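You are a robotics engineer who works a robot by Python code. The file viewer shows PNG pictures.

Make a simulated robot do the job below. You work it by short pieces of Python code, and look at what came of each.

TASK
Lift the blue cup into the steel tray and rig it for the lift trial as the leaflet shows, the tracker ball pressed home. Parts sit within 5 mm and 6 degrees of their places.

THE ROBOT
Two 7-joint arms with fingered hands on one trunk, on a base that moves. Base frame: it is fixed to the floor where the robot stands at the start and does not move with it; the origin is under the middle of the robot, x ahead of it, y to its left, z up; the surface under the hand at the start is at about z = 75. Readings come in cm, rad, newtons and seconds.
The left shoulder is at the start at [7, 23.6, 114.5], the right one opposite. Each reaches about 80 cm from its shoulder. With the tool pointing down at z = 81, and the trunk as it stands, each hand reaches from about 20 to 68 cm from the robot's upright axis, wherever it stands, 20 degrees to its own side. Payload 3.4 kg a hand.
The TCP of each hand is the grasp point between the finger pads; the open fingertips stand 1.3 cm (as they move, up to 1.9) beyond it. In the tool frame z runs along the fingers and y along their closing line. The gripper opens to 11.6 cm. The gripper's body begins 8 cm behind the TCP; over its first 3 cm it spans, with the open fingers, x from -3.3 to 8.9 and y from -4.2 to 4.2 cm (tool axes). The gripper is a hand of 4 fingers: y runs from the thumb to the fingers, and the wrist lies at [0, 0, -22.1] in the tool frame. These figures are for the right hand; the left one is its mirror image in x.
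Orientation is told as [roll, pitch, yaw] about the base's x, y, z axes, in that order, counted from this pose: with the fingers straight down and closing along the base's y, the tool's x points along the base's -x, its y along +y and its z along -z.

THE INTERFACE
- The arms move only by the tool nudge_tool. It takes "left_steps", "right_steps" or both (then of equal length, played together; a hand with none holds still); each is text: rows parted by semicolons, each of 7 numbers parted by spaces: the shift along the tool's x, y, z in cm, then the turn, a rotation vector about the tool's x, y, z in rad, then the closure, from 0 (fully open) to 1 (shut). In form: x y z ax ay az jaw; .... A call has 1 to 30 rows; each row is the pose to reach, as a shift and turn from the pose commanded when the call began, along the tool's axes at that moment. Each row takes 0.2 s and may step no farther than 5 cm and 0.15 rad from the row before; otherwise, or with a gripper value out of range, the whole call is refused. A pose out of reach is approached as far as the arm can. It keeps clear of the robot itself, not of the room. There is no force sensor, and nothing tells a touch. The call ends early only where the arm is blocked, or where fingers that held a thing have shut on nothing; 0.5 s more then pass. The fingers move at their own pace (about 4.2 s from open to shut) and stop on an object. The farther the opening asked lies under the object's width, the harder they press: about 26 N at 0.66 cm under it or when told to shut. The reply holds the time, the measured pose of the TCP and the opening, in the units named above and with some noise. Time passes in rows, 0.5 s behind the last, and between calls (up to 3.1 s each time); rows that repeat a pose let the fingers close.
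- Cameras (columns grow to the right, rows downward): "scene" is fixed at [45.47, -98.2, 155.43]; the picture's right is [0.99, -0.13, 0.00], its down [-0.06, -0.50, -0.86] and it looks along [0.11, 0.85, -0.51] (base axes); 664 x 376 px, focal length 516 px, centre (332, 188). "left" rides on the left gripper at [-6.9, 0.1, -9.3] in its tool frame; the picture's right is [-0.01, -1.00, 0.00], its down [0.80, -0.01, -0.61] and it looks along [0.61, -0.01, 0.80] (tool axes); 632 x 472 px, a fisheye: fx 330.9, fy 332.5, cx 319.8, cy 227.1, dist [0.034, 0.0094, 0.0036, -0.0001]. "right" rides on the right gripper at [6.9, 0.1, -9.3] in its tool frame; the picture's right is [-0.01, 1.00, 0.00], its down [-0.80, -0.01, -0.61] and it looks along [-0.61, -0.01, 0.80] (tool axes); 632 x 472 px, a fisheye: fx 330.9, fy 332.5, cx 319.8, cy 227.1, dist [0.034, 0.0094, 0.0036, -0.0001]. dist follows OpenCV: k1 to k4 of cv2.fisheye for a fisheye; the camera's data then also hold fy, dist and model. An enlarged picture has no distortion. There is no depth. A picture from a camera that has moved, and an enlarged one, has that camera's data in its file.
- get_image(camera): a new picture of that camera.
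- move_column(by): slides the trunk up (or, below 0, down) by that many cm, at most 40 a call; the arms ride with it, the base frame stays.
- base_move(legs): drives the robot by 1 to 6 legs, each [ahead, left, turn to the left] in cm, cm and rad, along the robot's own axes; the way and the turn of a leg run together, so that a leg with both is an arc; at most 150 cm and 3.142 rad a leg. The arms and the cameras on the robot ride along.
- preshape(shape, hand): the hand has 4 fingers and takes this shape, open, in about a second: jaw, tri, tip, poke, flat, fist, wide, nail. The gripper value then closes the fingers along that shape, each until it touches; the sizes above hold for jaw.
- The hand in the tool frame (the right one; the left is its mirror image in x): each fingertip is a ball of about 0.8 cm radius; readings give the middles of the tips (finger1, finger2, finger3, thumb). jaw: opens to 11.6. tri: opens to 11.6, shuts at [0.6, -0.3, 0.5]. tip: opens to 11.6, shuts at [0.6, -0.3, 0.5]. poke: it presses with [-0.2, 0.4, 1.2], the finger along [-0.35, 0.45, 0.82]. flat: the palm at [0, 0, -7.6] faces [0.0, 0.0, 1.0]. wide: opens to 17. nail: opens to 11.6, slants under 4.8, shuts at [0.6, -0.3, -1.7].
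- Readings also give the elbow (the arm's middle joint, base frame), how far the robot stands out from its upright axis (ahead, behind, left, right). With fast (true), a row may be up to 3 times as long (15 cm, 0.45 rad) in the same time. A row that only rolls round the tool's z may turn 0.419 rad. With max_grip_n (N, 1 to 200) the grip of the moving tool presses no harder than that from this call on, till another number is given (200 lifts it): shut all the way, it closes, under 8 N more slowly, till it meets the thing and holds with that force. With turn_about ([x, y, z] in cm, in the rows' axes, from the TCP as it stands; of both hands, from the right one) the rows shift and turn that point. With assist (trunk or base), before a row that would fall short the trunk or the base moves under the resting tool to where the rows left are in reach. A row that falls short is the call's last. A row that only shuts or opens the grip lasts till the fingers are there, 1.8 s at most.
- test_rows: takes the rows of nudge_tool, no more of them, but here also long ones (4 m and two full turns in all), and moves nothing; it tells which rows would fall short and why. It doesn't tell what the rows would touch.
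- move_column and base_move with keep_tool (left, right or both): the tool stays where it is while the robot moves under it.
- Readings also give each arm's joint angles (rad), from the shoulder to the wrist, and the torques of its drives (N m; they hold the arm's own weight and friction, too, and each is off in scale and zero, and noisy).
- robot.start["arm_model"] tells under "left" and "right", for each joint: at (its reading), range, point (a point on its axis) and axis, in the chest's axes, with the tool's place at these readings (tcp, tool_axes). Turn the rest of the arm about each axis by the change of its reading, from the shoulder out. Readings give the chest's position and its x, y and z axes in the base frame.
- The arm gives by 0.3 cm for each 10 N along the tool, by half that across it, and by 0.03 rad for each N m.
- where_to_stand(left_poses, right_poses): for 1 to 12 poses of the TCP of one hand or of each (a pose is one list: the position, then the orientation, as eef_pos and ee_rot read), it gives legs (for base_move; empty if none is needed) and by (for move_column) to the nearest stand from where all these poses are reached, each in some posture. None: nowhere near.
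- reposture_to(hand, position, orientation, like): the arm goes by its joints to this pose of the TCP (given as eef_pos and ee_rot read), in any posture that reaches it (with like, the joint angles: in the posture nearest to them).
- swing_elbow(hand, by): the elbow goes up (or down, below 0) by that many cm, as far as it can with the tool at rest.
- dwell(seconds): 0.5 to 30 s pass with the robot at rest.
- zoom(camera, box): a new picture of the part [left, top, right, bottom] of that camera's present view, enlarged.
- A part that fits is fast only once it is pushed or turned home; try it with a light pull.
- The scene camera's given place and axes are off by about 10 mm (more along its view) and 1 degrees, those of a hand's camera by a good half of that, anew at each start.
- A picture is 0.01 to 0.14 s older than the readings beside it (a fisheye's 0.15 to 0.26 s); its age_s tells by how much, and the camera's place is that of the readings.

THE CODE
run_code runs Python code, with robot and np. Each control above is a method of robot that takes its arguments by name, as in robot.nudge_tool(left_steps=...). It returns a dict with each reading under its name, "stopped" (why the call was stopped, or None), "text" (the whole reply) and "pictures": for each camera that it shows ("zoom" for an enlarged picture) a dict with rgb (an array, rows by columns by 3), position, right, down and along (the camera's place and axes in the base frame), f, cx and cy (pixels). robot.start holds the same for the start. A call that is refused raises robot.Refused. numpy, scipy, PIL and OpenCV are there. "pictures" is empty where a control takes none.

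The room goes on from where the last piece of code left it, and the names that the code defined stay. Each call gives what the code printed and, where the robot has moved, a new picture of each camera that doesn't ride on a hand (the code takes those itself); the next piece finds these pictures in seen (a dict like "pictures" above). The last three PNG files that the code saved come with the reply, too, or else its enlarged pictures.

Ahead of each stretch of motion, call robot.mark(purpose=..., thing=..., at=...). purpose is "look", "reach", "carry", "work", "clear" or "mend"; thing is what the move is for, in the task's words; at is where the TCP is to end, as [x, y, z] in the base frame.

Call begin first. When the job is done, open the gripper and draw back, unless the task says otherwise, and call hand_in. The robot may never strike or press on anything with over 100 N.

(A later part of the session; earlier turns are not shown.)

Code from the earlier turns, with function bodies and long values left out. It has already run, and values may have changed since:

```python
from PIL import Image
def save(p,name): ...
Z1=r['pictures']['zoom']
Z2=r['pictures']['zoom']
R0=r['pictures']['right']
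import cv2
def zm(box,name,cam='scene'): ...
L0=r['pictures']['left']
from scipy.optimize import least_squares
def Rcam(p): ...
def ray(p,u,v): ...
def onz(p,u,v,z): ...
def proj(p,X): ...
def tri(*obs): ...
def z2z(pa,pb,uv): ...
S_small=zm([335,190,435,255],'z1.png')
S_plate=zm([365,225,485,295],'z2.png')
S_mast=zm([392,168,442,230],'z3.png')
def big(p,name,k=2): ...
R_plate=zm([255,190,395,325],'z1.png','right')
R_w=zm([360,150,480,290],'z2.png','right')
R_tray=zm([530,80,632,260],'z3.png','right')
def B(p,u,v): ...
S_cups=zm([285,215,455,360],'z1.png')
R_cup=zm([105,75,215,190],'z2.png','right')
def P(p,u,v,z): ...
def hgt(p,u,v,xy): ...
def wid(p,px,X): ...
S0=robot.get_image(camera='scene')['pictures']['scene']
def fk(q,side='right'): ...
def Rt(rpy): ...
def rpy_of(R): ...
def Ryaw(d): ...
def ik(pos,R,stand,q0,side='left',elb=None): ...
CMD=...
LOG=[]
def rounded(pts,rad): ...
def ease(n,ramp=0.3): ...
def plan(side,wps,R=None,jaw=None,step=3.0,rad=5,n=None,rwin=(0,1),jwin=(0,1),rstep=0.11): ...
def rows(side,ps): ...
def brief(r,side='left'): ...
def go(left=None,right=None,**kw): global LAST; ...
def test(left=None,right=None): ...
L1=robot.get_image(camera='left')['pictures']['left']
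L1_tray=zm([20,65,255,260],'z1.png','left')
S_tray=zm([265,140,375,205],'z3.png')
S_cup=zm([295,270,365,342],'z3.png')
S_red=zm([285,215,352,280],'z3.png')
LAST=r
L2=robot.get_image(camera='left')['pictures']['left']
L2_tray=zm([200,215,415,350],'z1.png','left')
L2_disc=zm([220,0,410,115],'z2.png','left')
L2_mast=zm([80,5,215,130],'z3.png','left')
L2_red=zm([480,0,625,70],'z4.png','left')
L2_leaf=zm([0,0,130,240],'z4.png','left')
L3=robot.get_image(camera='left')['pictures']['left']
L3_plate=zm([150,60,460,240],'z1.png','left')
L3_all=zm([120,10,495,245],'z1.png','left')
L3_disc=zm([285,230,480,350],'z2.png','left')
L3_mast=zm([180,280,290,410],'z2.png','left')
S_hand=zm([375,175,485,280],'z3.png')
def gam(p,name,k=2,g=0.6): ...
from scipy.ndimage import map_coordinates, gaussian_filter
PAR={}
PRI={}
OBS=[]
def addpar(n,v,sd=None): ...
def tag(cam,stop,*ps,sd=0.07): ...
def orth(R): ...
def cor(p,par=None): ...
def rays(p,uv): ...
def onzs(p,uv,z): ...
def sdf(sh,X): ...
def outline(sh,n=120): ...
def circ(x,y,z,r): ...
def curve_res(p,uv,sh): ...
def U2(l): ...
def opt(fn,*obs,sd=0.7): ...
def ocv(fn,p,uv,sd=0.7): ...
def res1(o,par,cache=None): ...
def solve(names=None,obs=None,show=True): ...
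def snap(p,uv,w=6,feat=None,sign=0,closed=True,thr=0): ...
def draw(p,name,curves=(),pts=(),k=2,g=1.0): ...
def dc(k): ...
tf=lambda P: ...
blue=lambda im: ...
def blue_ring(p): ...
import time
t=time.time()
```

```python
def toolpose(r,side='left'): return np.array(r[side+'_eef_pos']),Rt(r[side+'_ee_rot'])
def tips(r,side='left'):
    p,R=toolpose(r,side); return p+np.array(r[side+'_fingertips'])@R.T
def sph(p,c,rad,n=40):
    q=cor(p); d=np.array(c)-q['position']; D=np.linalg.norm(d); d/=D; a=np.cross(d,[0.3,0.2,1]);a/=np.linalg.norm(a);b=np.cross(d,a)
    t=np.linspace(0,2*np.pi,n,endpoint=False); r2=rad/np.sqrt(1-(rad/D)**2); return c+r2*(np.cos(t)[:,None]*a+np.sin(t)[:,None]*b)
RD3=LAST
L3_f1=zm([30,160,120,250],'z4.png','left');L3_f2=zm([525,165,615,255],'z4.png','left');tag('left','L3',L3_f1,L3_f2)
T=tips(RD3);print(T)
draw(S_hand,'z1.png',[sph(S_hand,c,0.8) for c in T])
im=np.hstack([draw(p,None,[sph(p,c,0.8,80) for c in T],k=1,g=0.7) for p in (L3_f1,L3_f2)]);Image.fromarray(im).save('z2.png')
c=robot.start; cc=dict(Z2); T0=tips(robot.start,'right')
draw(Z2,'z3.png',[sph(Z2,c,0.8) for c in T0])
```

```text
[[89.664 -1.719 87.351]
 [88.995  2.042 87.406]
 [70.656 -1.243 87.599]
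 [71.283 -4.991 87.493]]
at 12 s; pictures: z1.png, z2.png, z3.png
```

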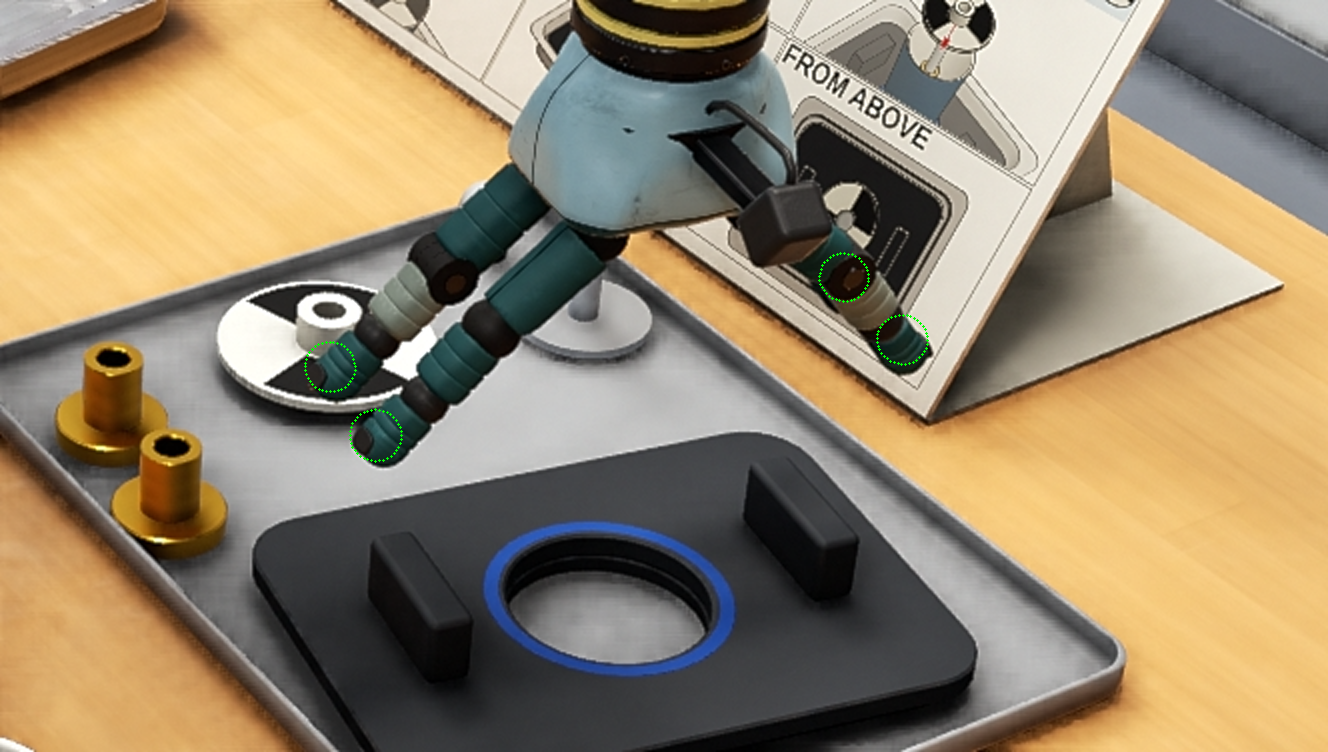

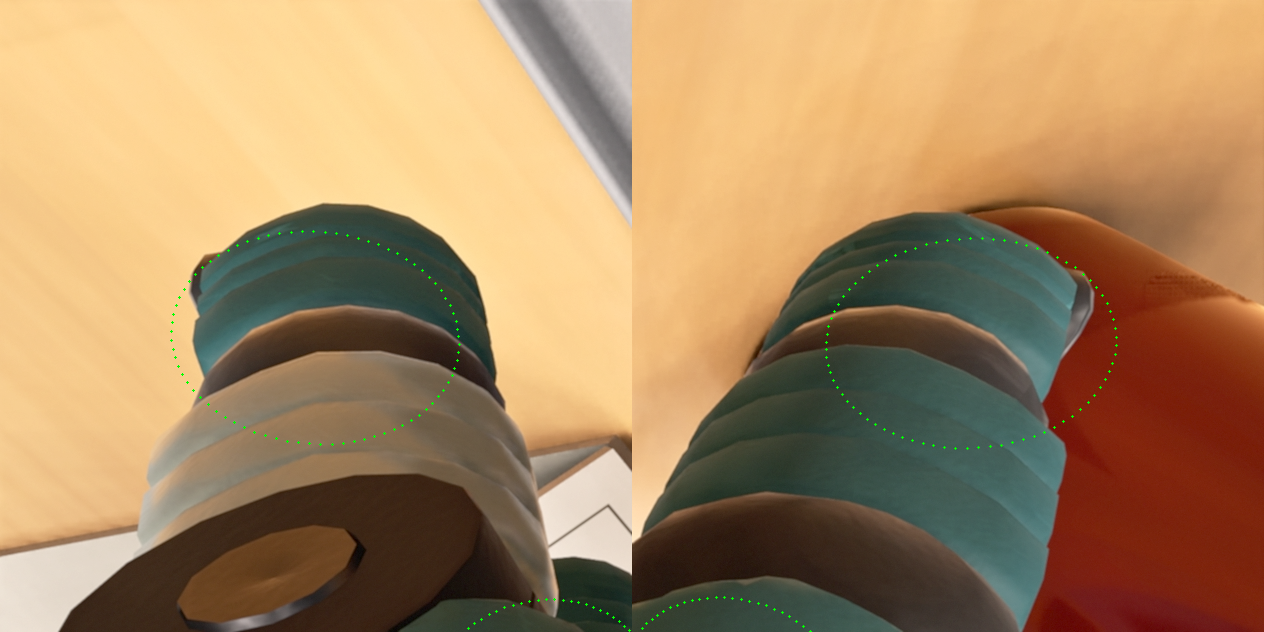

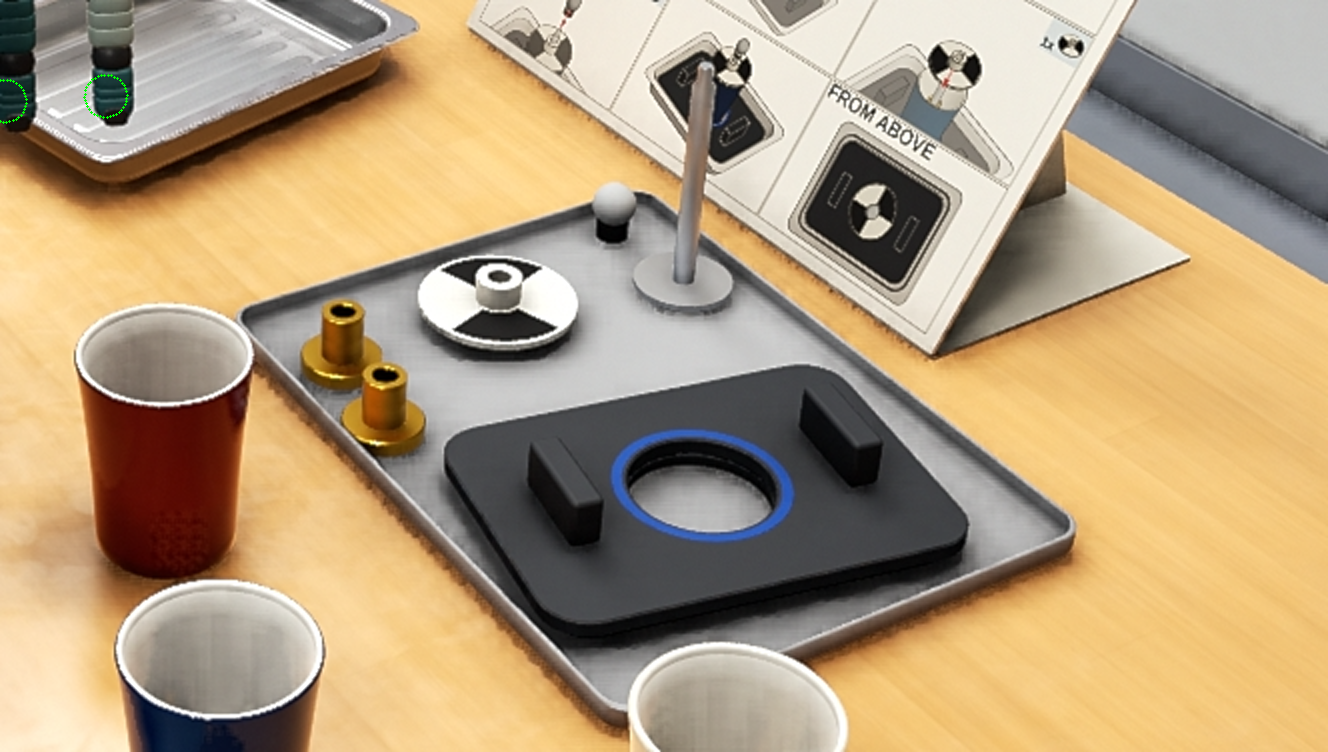

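```python
MT=np.array([-6.9,0.1,-9.27])
MR=orth(sum(Rt(r['left_ee_rot']).T@Rcam(p) for r,p in ((robot.start,L0),(LOG[0][2],L1),(RD3,L3))))
print(MR.T)
def tool_of(p,par=None):
    # true tool pose at that stop (with the stop's small error), from the camera's given pose
    par=par or PAR; R=orth(Rcam(p)); e=par['s_'+p['stop']] if p.get('stop') else np.zeros(6)
    Rc=R@cv2.Rodrigues(e[3:].copy())[0]; pc=np.array(p['position'])+R@e[:3]; Rl=Rc@MR.T; return pc-Rl@MT,Rl
def sph_res(q,uv,c,rad):
    d=rays(q,uv); d/=np.linalg.norm(d,axis=1)[:,None]; v=c-q['position']; return np.linalg.norm(np.cross(d,v),axis=1)-rad
def otip(p,uv,tip,sd=0.08):
    def fn(P):
        t,R=tool_of(p,P); return sph_res(cor(p,P),np.array(uv,float),t+R@np.array(tip),0.8)
    OBS.append(dict(t='fn',fn=fn,sd=sd))
ft=RD3['left_fingertips']; f0=robot.start['left_fingertips']
otip(L3_f1,[(225,248),(270,220),(325,204),(375,207),(440,236),(475,278)],ft[0])
otip(L3_f2,[(168,272),(203,243),(248,220),(293,212),(338,213),(403,236),(433,265)],ft[3])
otip(L1_tray,U2([745,722,790,701,830,695,870,705,905,735,918,765]),f0[0])
otip(L1_tray,U2([885,997,915,982,945,980,975,992,1000,1012,1008,1040]),f0[1])
def tipw(p,tip): 
    def fn(P):
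        t,R=tool_of(p,P); return t+R@np.array(tip)
    return fn
opt(tipw(L3,ft[3]),(S_hand,383,441),sd=1.3);opt(tipw(L3,ft[2]),(S_hand,335,373),sd=1.3);opt(tipw(L3,ft[0]),(S_hand,903,348),sd=1.3)
opt(lambda P:T0[2],(S_tray,534,522),sd=3.5);opt(lambda P:T0[3],(S_tray,316,535),sd=3.5)
pf=lambda P:tuple(P['plate']-[0,0,0.08,0,0,0,0])
PAR['plate'][4:6]=[10.5,7.5]
ocv(pf,L3_all,snap(L3_all,proj(cor(L3_all),outline(pf(PAR),120)),5,sign=1,thr=20),sd=0.7)
solve()
print([round(float(np.sqrt(np.mean(res1(o,PAR)**2))),2) for o in OBS[-10:]])
def lug(sh,s,z,d=7.1,hx=0.8,hy=2.5): return (sh[0]+s*d*np.cos(sh[3]),sh[1]+s*d*np.sin(sh[3]),sh[2]+z,sh[3],hx,hy,0.2)
pl_=PAR['plate']
cs=[outline(pl_,300)]+[outline(lug(pl_,s,z),60) for s in(-1,1) for z in (0,2.4)]+[outline(circ(*pl_[:3],3.45)),outline(circ(*pl_[:2],pl_[2]-1.4,3.45))]
draw(L3_plate,'z1.png',cs,g=0.6);draw(S_plate,'z2.png',cs,g=0.6)
```

```text
[[-0.01  -1.    -0.   ]
 [ 0.795 -0.008 -0.607]
 [ 0.607 -0.006  0.795]]
cost 34.1 n 479
m_scene [-0.4668 -0.3222  0.6503  0.0072  0.0093 -0.001 ] +- [0.248 0.183 0.314 0.001 0.002 0.002]
m_right [ 0.7325  0.1152 -0.2062 -0.0045  0.0065 -0.0051] +- [0.112 0.128 0.11  0.002 0.002 0.002]
m_left [ 0.2564 -0.017  -0.7944  0.0021 -0.0061  0.0041] +- [0.048 0.03  0.045 0.002 0.002 0.002]
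s_L1 [-0.0319  0.0576 -0.0837 -0.0008  0.0003  0.0004] +- [0.106 0.107 0.112 0.002 0.002 0.002]
s_L2 [ 0.0737  0.0702  0.0469 -0.0011 -0.001   0.0012] +- [0.055 0.056 0.051 0.002 0.002 0.002]
s_L3 [-0.0424 -0.0596 -0.0393  0.002   0.0014 -0.0001] +- [0.055 0.058 0.053 0.002 0.002 0.001]
w1 [67.2418  7.6182] +- [0.057 0.066]
w2 [66.1493 13.3466] +- [0.061 0.072]
wz [78.7587] +- [0.084]
disc [75.0902 16.9573 76.4116  0.6938  3.9721 77.7739] +- [0.065 0.077 0.092 0.003 0.013 0.091]
mast [85.6108 18.4092 75.7909 88.9036] +- [0.08  0.085 0.111 0.082]
ball [83.1208 23.8513 77.4002] +- [0.081 0.099 0.102]
lf1 [91.3124 23.7387 76.0883] +- [0.099 0.112 0.113]
lf2 [86.1527 36.2917 75.9972] +- [0.116 0.33  0.187]
lf3 [80.3511 49.3014 75.3428] +- [0.151 0.224 0.166]
tray [60.9381 45.1326 77.9755  0.5837 12.7958  9.6026  1.6592] +- [0.112 0.154 0.114 0.003 0.045 0.046 0.137]
plate [81.0221 -0.3653 76.915   0.1831 10.7548  7.5452  2.3521] +- [0.066 0.066 0.089 0.003 0.041 0.026 0.097]
ringr [4.2558] +- [0.012]
[0.08, 0.03, 0.05, 0.05, 0.98, 0.61, 0.69, 0.7, 2.65, 0.56]
at 12 s; pictures: z1.png, z2.png
```

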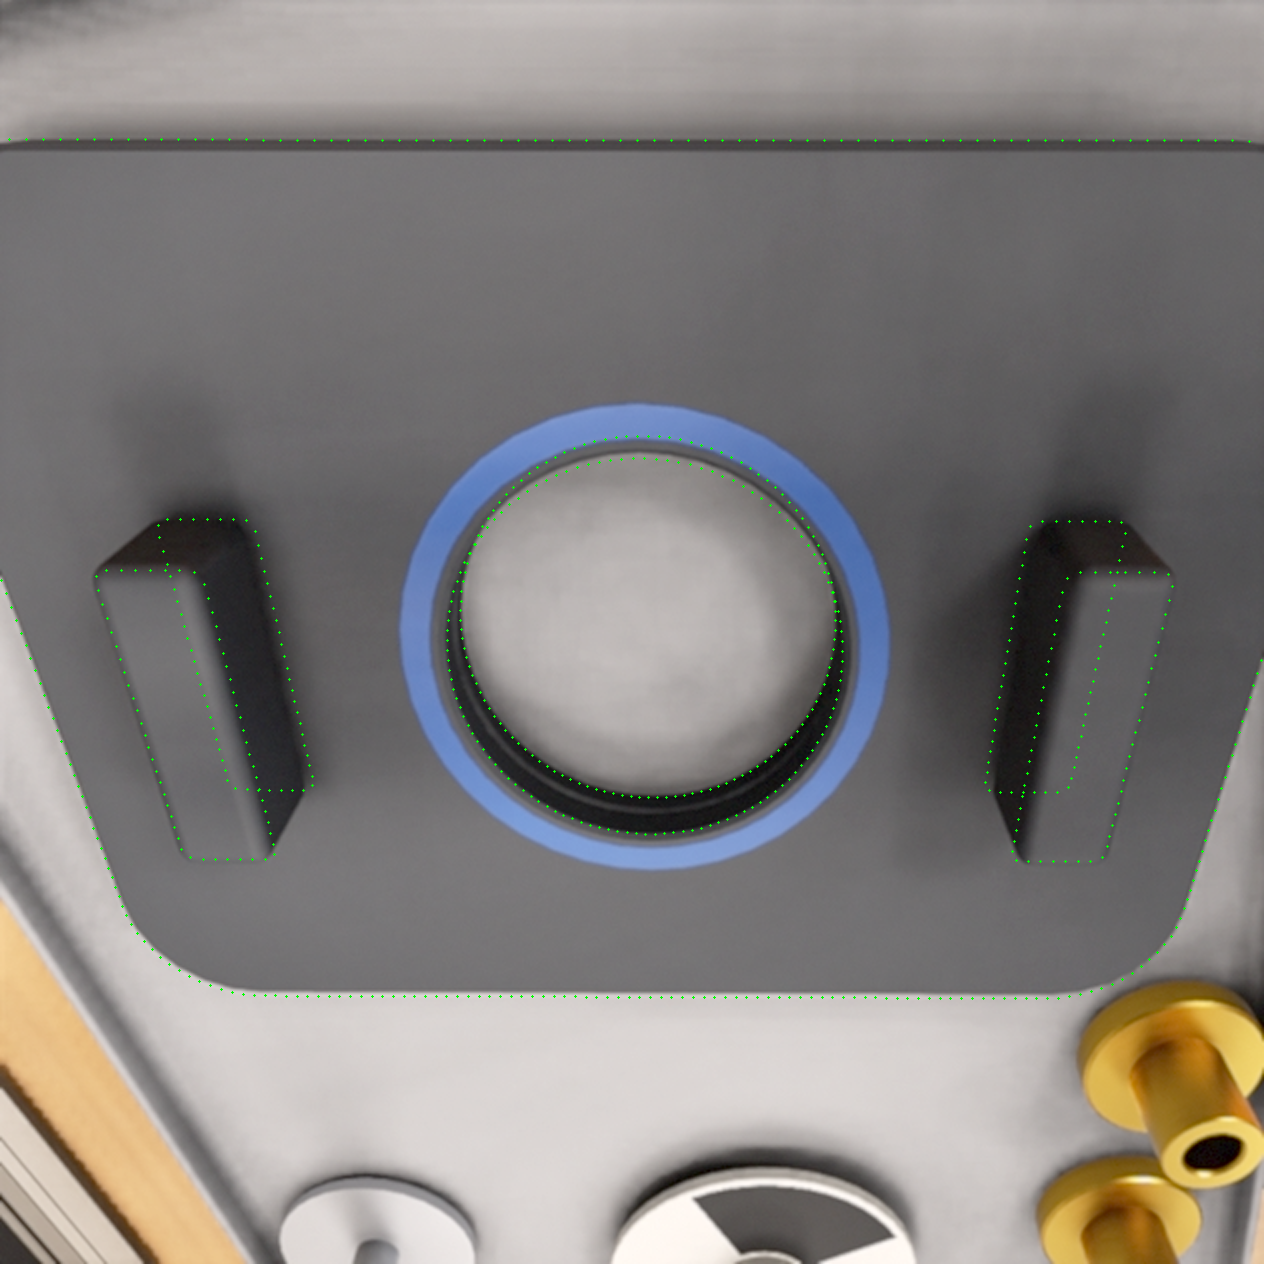

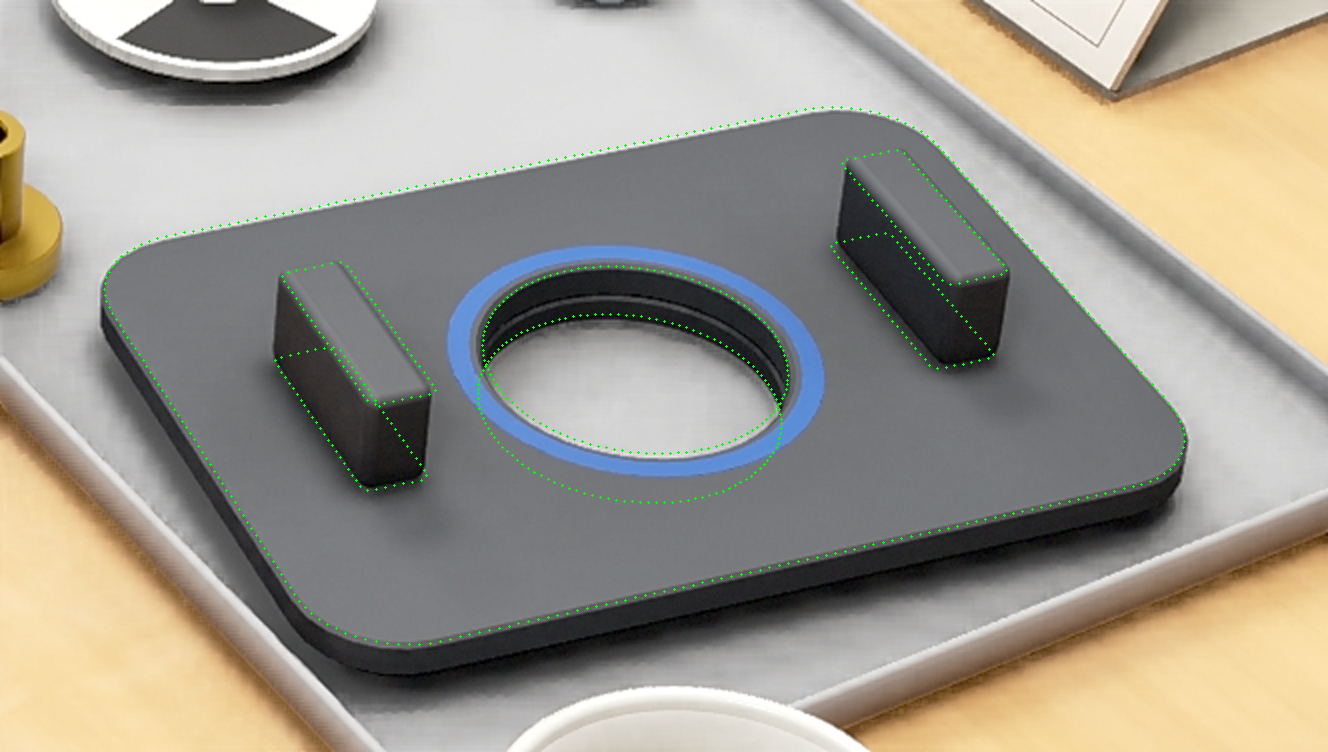

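```python
pl_=PAR['plate']; lg=np.array(lug(pl_,-1,0,d=7.15)[:2]); yawP=np.degrees(pl_[3])-90
robot.mark(purpose='reach',thing='black plate, by its near lug',at=[float(lg[0]),float(lg[1]),78.5])
r=robot.preshape(shape='jaw',hand='left')
r=go(plan('left',[[*lg,84],[*lg,82]],Ryaw(yawP),jaw=0.69,n=13,jwin=(0,0.8)))
print(r['left_fingertips'])
def look(name,sd=0.07):
    p=robot.get_image(camera='left')['pictures']['left']; tag('left',name,p,sd=sd); global STOP,CUR; STOP=name; CUR=p; return p
def zl(box):
    p=robot.zoom(camera='left',box=[int(b) for b in box])['pictures']['zoom']; tag('left',STOP,p); return p
def zs(box):
    p=robot.zoom(camera='scene',box=[int(b) for b in box])['pictures']['zoom']; tag('scene',None,p); return p
def zs_at(X,h=32):
    u,v=proj(cor(S0),X)[0]; return zs([max(0,u-h*1.7),max(0,v-h),min(664,u+h*1.7),min(376,v+h)])
def zl_at(X,h=60):
    u,v=proj(cor(CUR),X)[0]; return zl([max(0,u-h),max(0,v-h),min(632,u+h),min(472,v+h)])
L4=look('L4'); RD4=r
draw(L4,'z1.png',cs+[sph(L4,c,0.8) for c in tips(r)],g=0.7)
s=zs_at([*lg,82],38); draw(s,'z2.png',[sph(s,c,0.8) for c in tips(r)],g=0.7)
```

```text
t 15.9 stopped None pos [74.03, -1.62, 81.98] rot [0.002, 0.004, -1.392] w 3.5
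   cmd [73.992 -1.667 82.   ] [ 0.     0.    -1.388] q [1.187, 0.511, -1.414, 1.644, 1.234, -1.56, 1.29] tq [15.75, 0.11, 6.35, 2.51, -0.01, -0.03, -0.03] elb [57.98, 24.51, 105.38] chest [27.38, -10.13, 114.53]
[[-1.81, 2.64, 0.58], [2.0, 2.63, 0.52], [1.96, -2.63, 0.47], [-1.9, -2.48, 0.49]]
at 16 s; pictures: scene, z1.png, z2.png
```

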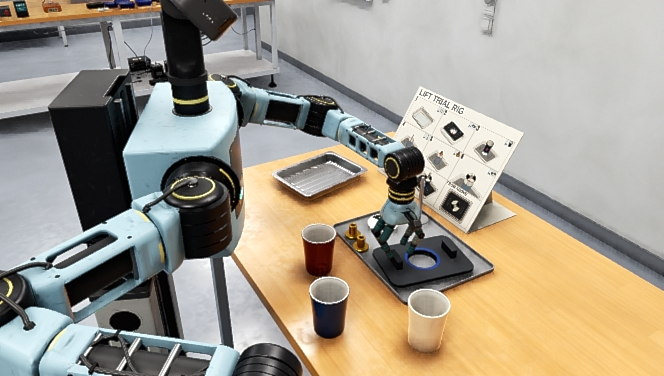

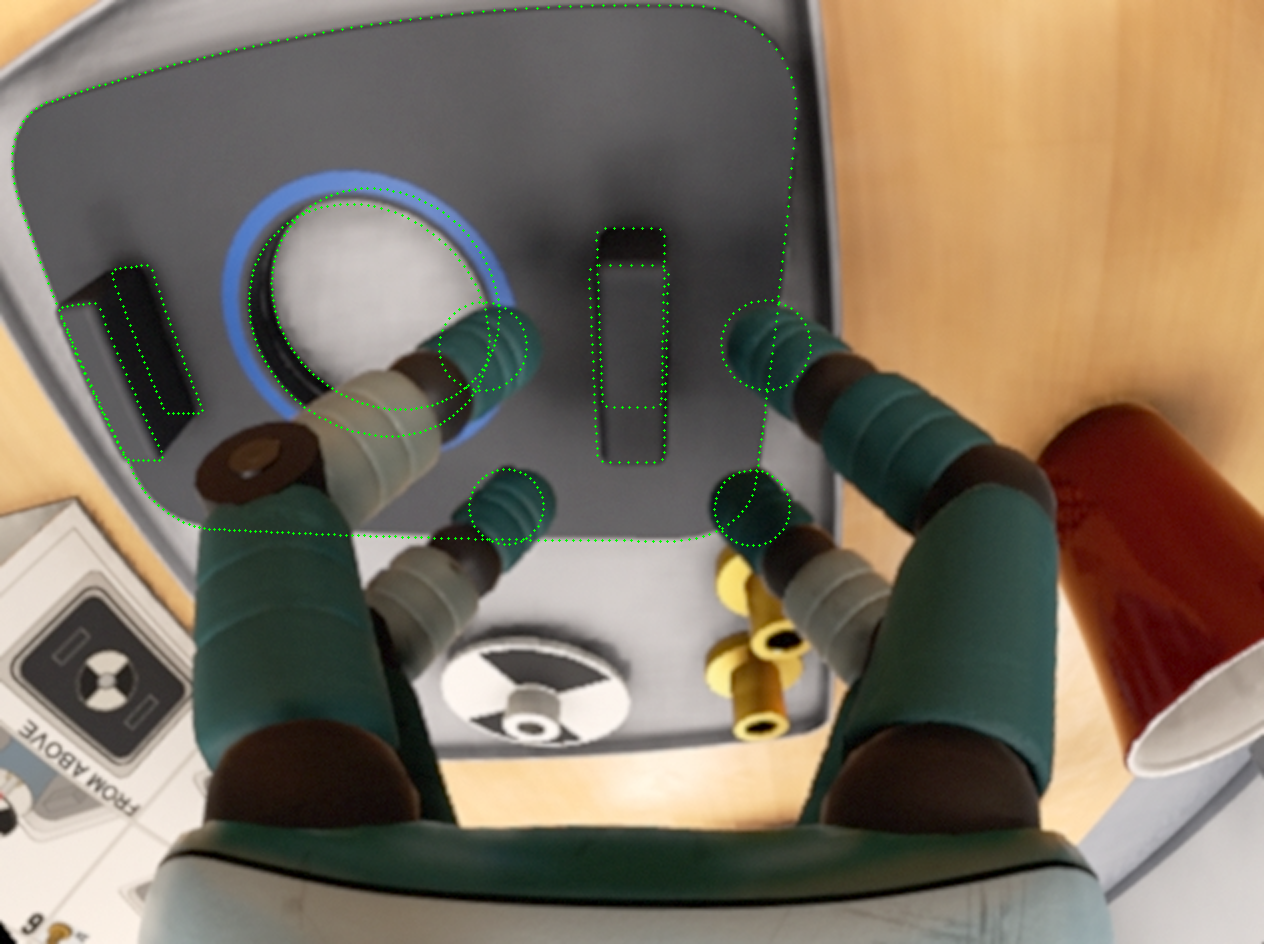

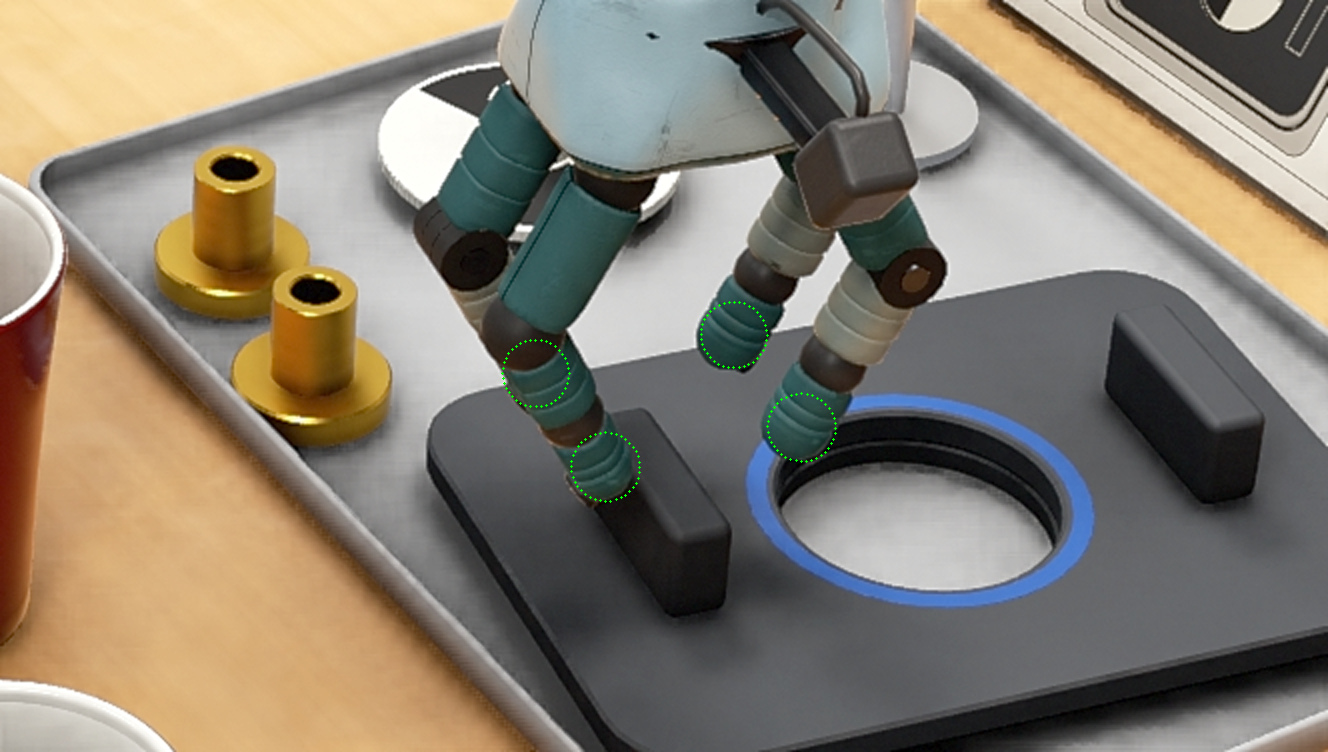

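```python
L4_ring=zl([95,70,290,240]); L4_tips=zl([200,130,430,300]); L4_disc=zl([210,265,415,385]); S4=s
r=go(plan('left',[[lg[0]+0.08,lg[1],78.45]],step=1.2))
ps=[(CMD['left'][0].copy(),CMD['left'][1],1.0)]
r=go(ps); print(r['left_fingertips']); TQ0=np.array(r['left_joint torques'])
L5=look('L5'); RD5=r; L5_all=zl([0,20,480,330])
draw(L5,'z1.png',cs+[sph(L5,c,0.8) for c in tips(r)],g=0.7)
s=zs_at([*pl_[:2],79],38); draw(s,'z2.png',cs+[sph(s,c,0.8) for c in tips(r)],g=0.7)
```

```text
t 17.3 stopped None pos [73.9, -1.57, 78.4] rot [0.0, 0.004, -1.392] w 3.6
   cmd [74.072 -1.667 78.45 ] [ 0.     0.    -1.388] q [1.131, 0.492, -1.443, 1.592, 1.182, -1.496, 1.269] tq [15.34, 0.63, 5.98, 2.84, -0.09, 0.06, 0.0] elb [57.64, 23.75, 103.92] chest [27.38, -10.13, 114.53]
t 18.8 stopped None pos [73.91, -1.55, 78.35] rot [0.002, 0.004, -1.392] w 1.3
   cmd [74.072 -1.667 78.45 ] [ 0.     0.    -1.388] q [1.131, 0.494, -1.443, 1.592, 1.178, -1.494, 1.269] tq [16.45, 0.46, 6.32, 3.13, 0.04, -0.03, 0.05] elb [57.64, 23.75, 103.92] chest [27.39, -10.13, 114.52]
[[-1.89, 1.33, 0.38], [1.83, 1.33, 0.37], [1.94, -1.19, 0.49], [-1.9, -1.19, 0.4]]
at 19 s; pictures: scene, z1.png, z2.png
```

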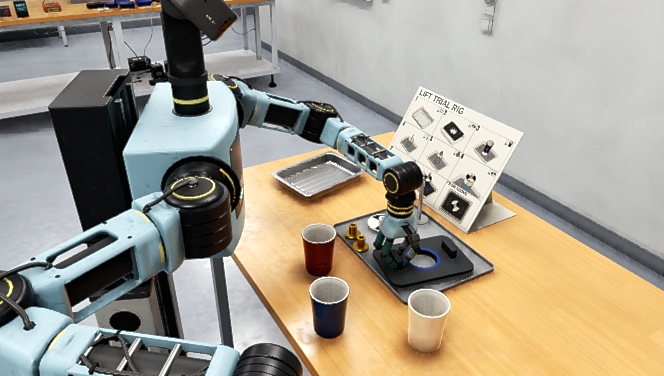

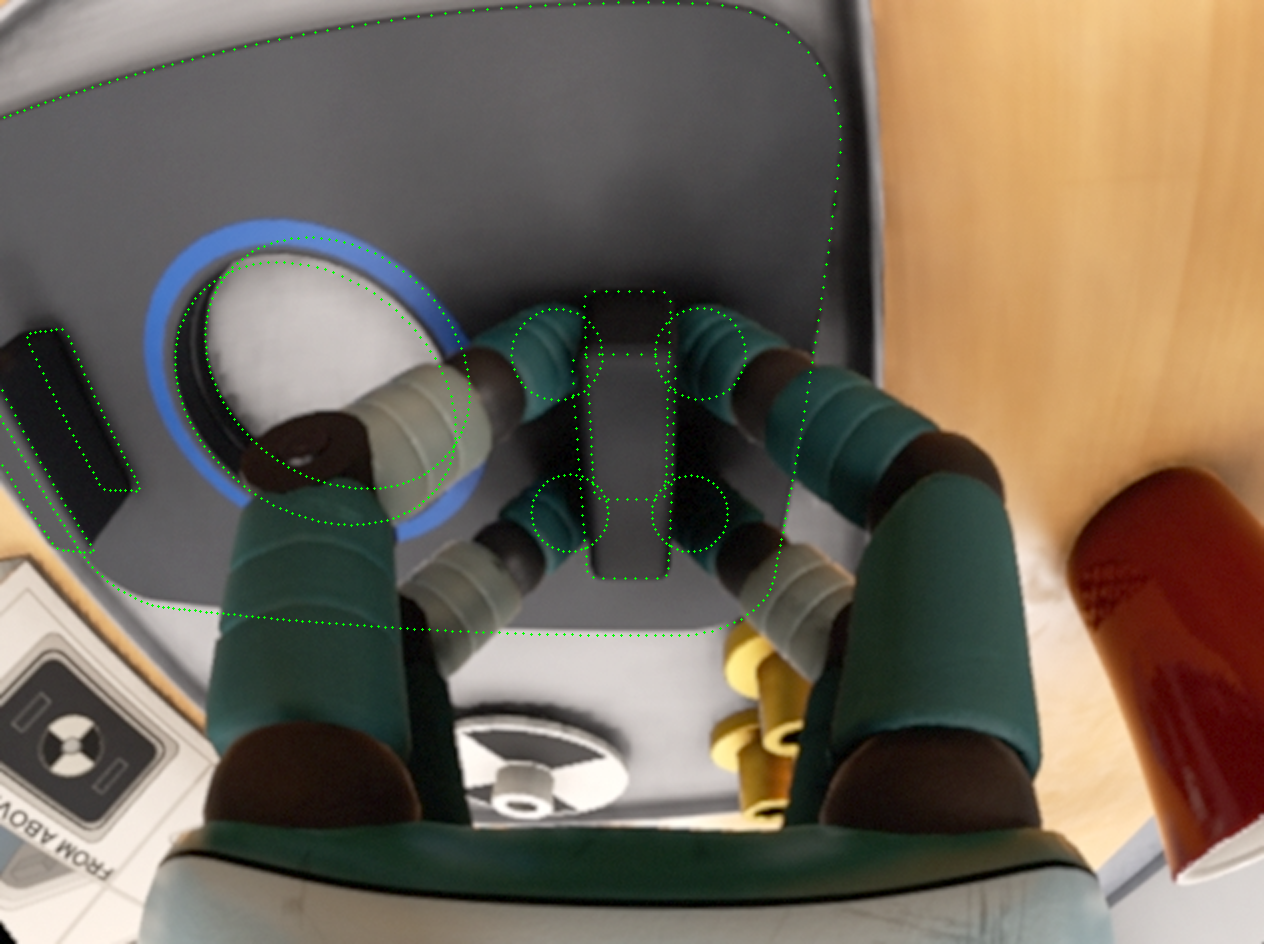

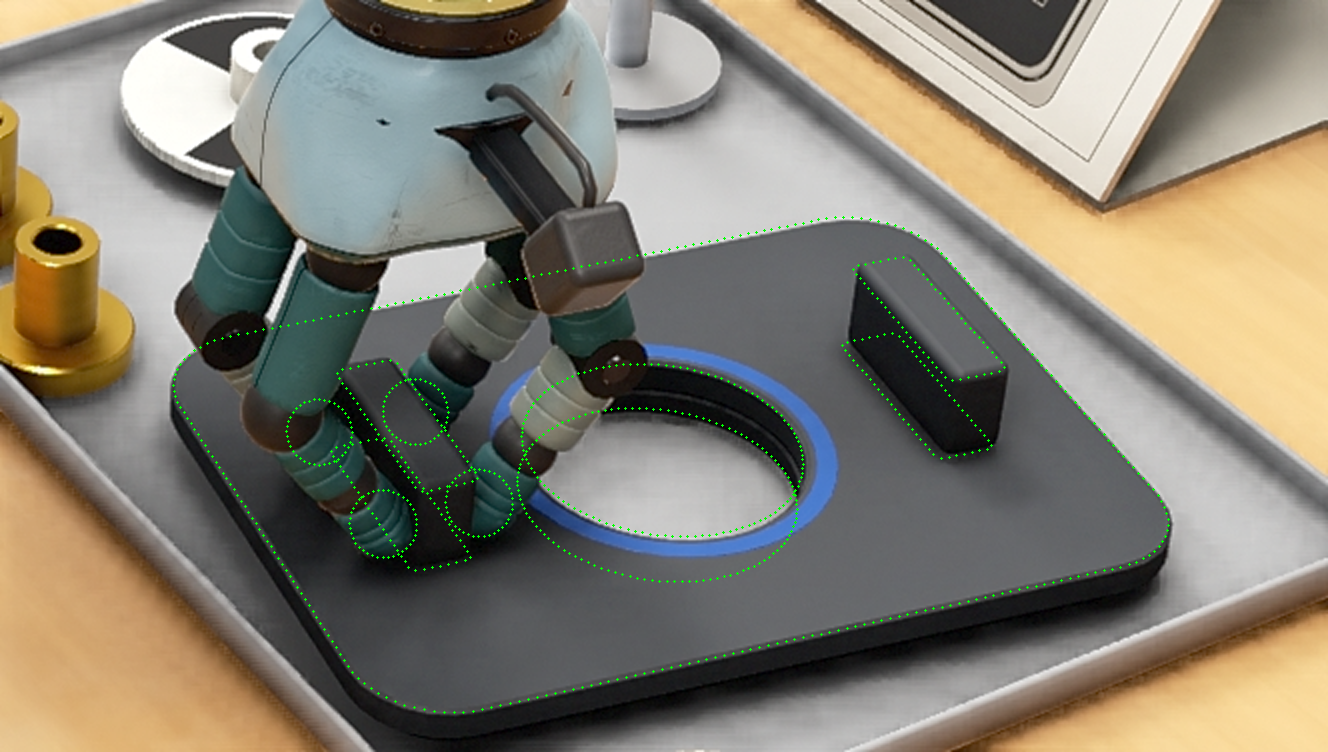

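```python
tr=PAR['tray']; lgT=np.array(lug(tr,-1,0,d=7.15)[:2])
robot.mark(purpose='carry',thing='black plate into the steel tray',at=[float(lgT[0]),float(lgT[1]),78.4])
r=go(plan('left',[CMD['left'][0]+[0,0,4.5]],step=1.0)); print(r['left_fingertips'])
L6=look('L6'); RD6=r; L6_all=zl([0,20,480,330])
up=lambda C:[c+[0,0,4.5] for c in C]
draw(L6,'z1.png',up(cs),g=0.7)
S6=zs_at([*pl_[:2],82],38); draw(S6,'z2.png',up(cs),g=0.7)
```

```text
t 20.5 stopped None pos [73.94, -1.58, 83.09] rot [-0.001, 0.004, -1.392] w 1.32
   cmd [74.072 -1.667 82.95 ] [ 0.     0.    -1.388] q [1.187, 0.51, -1.386, 1.649, 1.241, -1.59, 1.288] tq [17.75, -0.06, 7.39, 2.51, -0.13, -0.13, -0.02] elb [57.91, 24.26, 105.69] chest [27.41, -10.12, 114.53]
[[-1.89, 1.33, 0.38], [1.83, 1.33, 0.37], [1.94, -1.19, 0.49], [-1.93, -1.21, 0.32]]
at 21 s; pictures: scene, z1.png, z2.png
```

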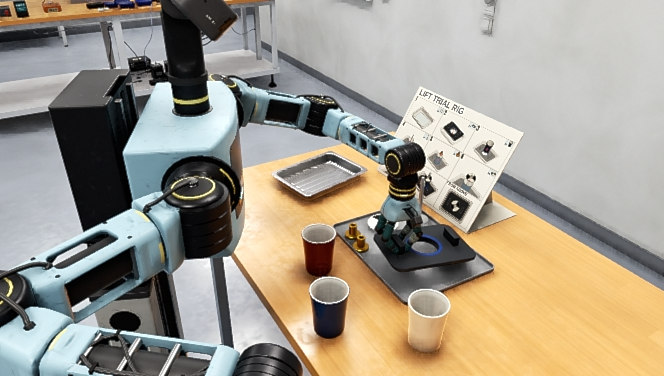

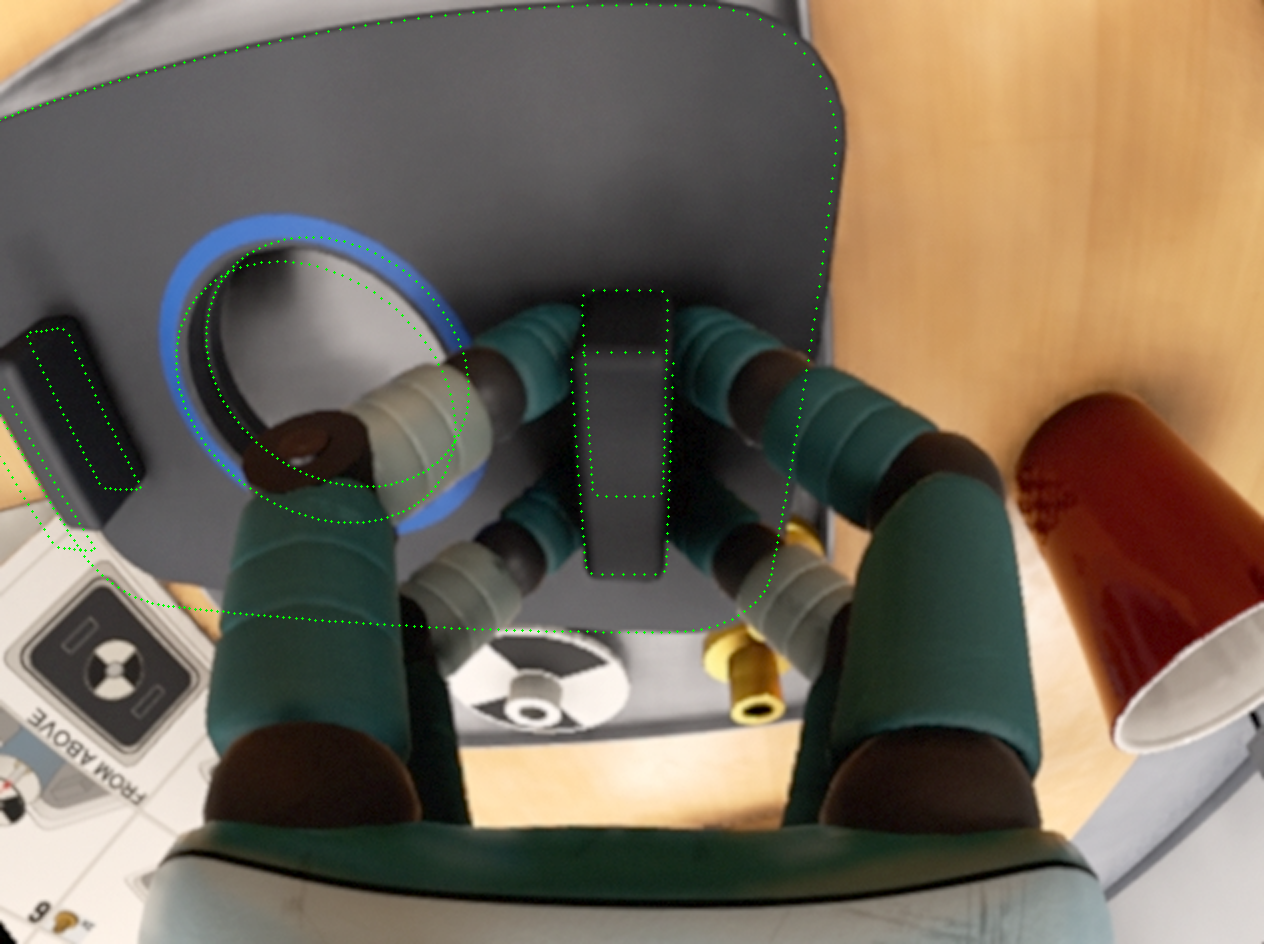

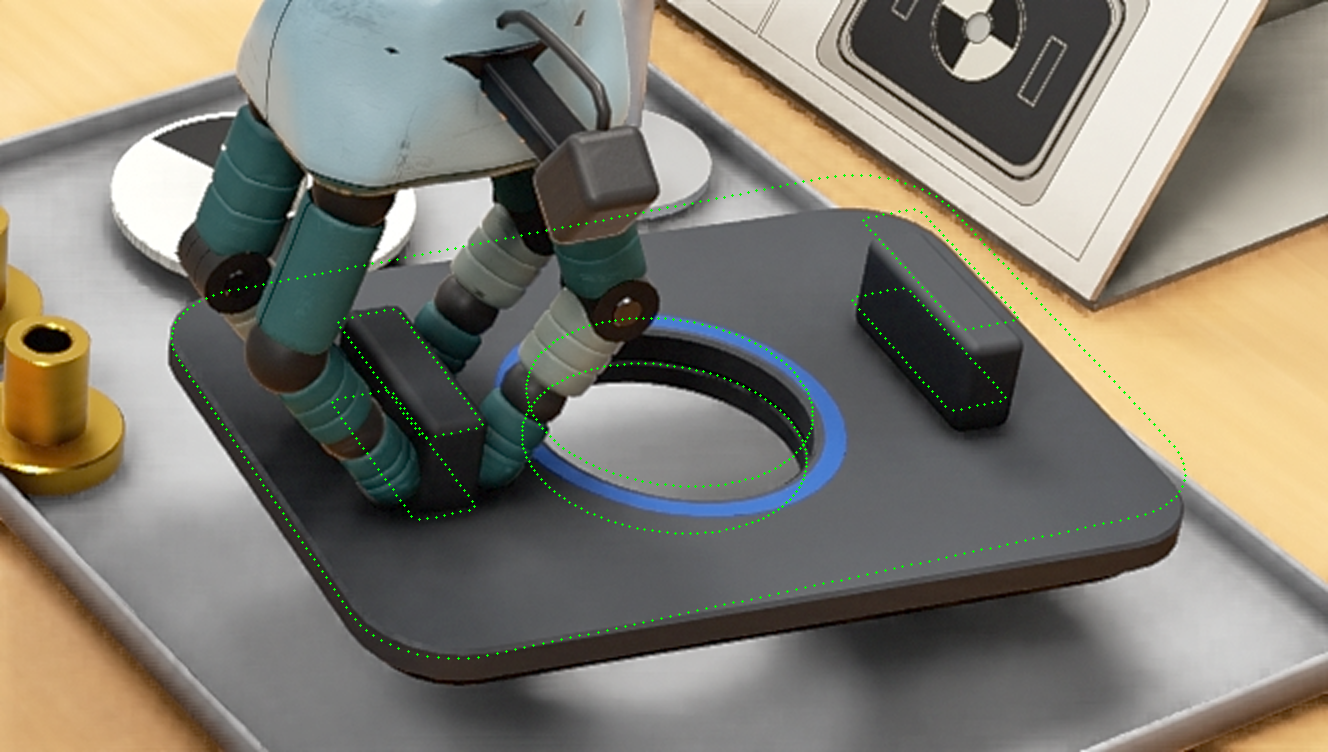

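```python
yawT=np.degrees(tr[3])-90
ps=plan('left',[[73,-1,95.5],[63,24,95.5],[*lgT,90],[*lgT,83.5]],Ryaw(yawT),rad=8,step=2.8,rwin=(0.15,0.85))
m=[]
for p,R,j in ps:
    a=rpy_of(R)[2]+np.pi/2; sh=(p[0]+7.15*np.cos(a),p[1]+7.15*np.sin(a),0,a,10.8,7.6,2.3)
    d=sdf(sh,np.array([[85.6,18.4],[55.6,1.2],[80.4,49.3]])); m.append([p[2]-4.2,*d])
print(len(ps)); print(np.round(np.array(m)[::2],1)); test(ps)
```

```text
29
[[79.  10.  14.  41.3]
 [80.9  9.9 13.8 41.2]
 [84.4  9.6 13.6 40.9]
 [88.8  7.7 12.9 39. ]
 [91.1  2.7 11.9 33.8]
 [91.3  0.7 11.4 27.8]
 [91.3  1.1 11.8 22.1]
 [91.2  2.7 14.1 16.7]
 [90.6  8.2 17.5 12.1]
 [89.5 14.2 21.5  9.3]
 [88.  20.2 25.8  8.8]
 [86.3 25.5 30.   8.2]
 [83.  28.  32.2  7.9]
 [80.3 28.3 32.5  7.9]
 [79.3 28.3 32.5  7.9]]
every row is in reach
left fingertips at the last pose, as now bent (base frame): [[57.1, 40.4, 83.2], [55.0, 43.6, 83.2], [52.9, 42.2, 83.2], [55.0, 39.0, 83.3]]
at 21 s; pictures: scene
```

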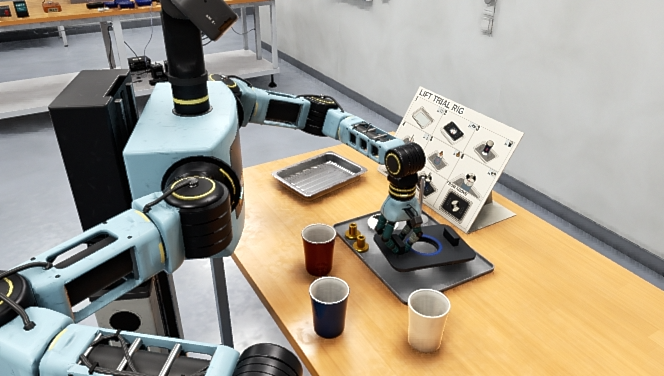

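```python
ps=plan('left',[[70.5,0,95],[60,24,95],[*lgT,90],[*lgT,83.5]],Ryaw(yawT),rad=8,step=2.8,rwin=(0.15,0.85))
r=go(ps); print(r['left_fingertips'])
L7=look('L7'); RD7=r; L7_all=zl([0,20,480,330])
def plate_curves(sh): return [outline(sh,300)]+[outline(lug(sh,s,z,7.15,.75),60) for s in(-1,1) for z in (0,2.45)]+[outline(circ(*sh[:3],4.256))]
sh=np.r_[tr[:2],83.5-1.5,tr[3],pl_[4:]]
draw(L7,'z1.png',plate_curves(sh)+[outline(tr,300)],g=0.7)
S7=zs_at([*tr[:2],81],34); draw(S7,'z2.png',plate_curves(sh)+[outline(tr,300)],g=0.7)
```

```text
t 27.2 stopped None pos [55.0, 41.48, 83.6] rot [-0.002, 0.002, -0.986] w 1.32
   cmd [54.972 41.192 83.5  ] [ 0.     0.    -0.987] q [1.066, 1.967, -1.497, 2.014, 1.576, -1.136, 0.639] tq [3.05, 4.61, 6.67, -0.38, -0.1, 0.05, 0.03] elb [27.36, 39.93, 118.74] chest [27.35, -9.94, 114.77]
[[-1.89, 1.33, 0.38], [1.83, 1.33, 0.37], [1.94, -1.19, 0.49], [-1.93, -1.21, 0.32]]
at 27 s; pictures: scene, z1.png, z2.png
```

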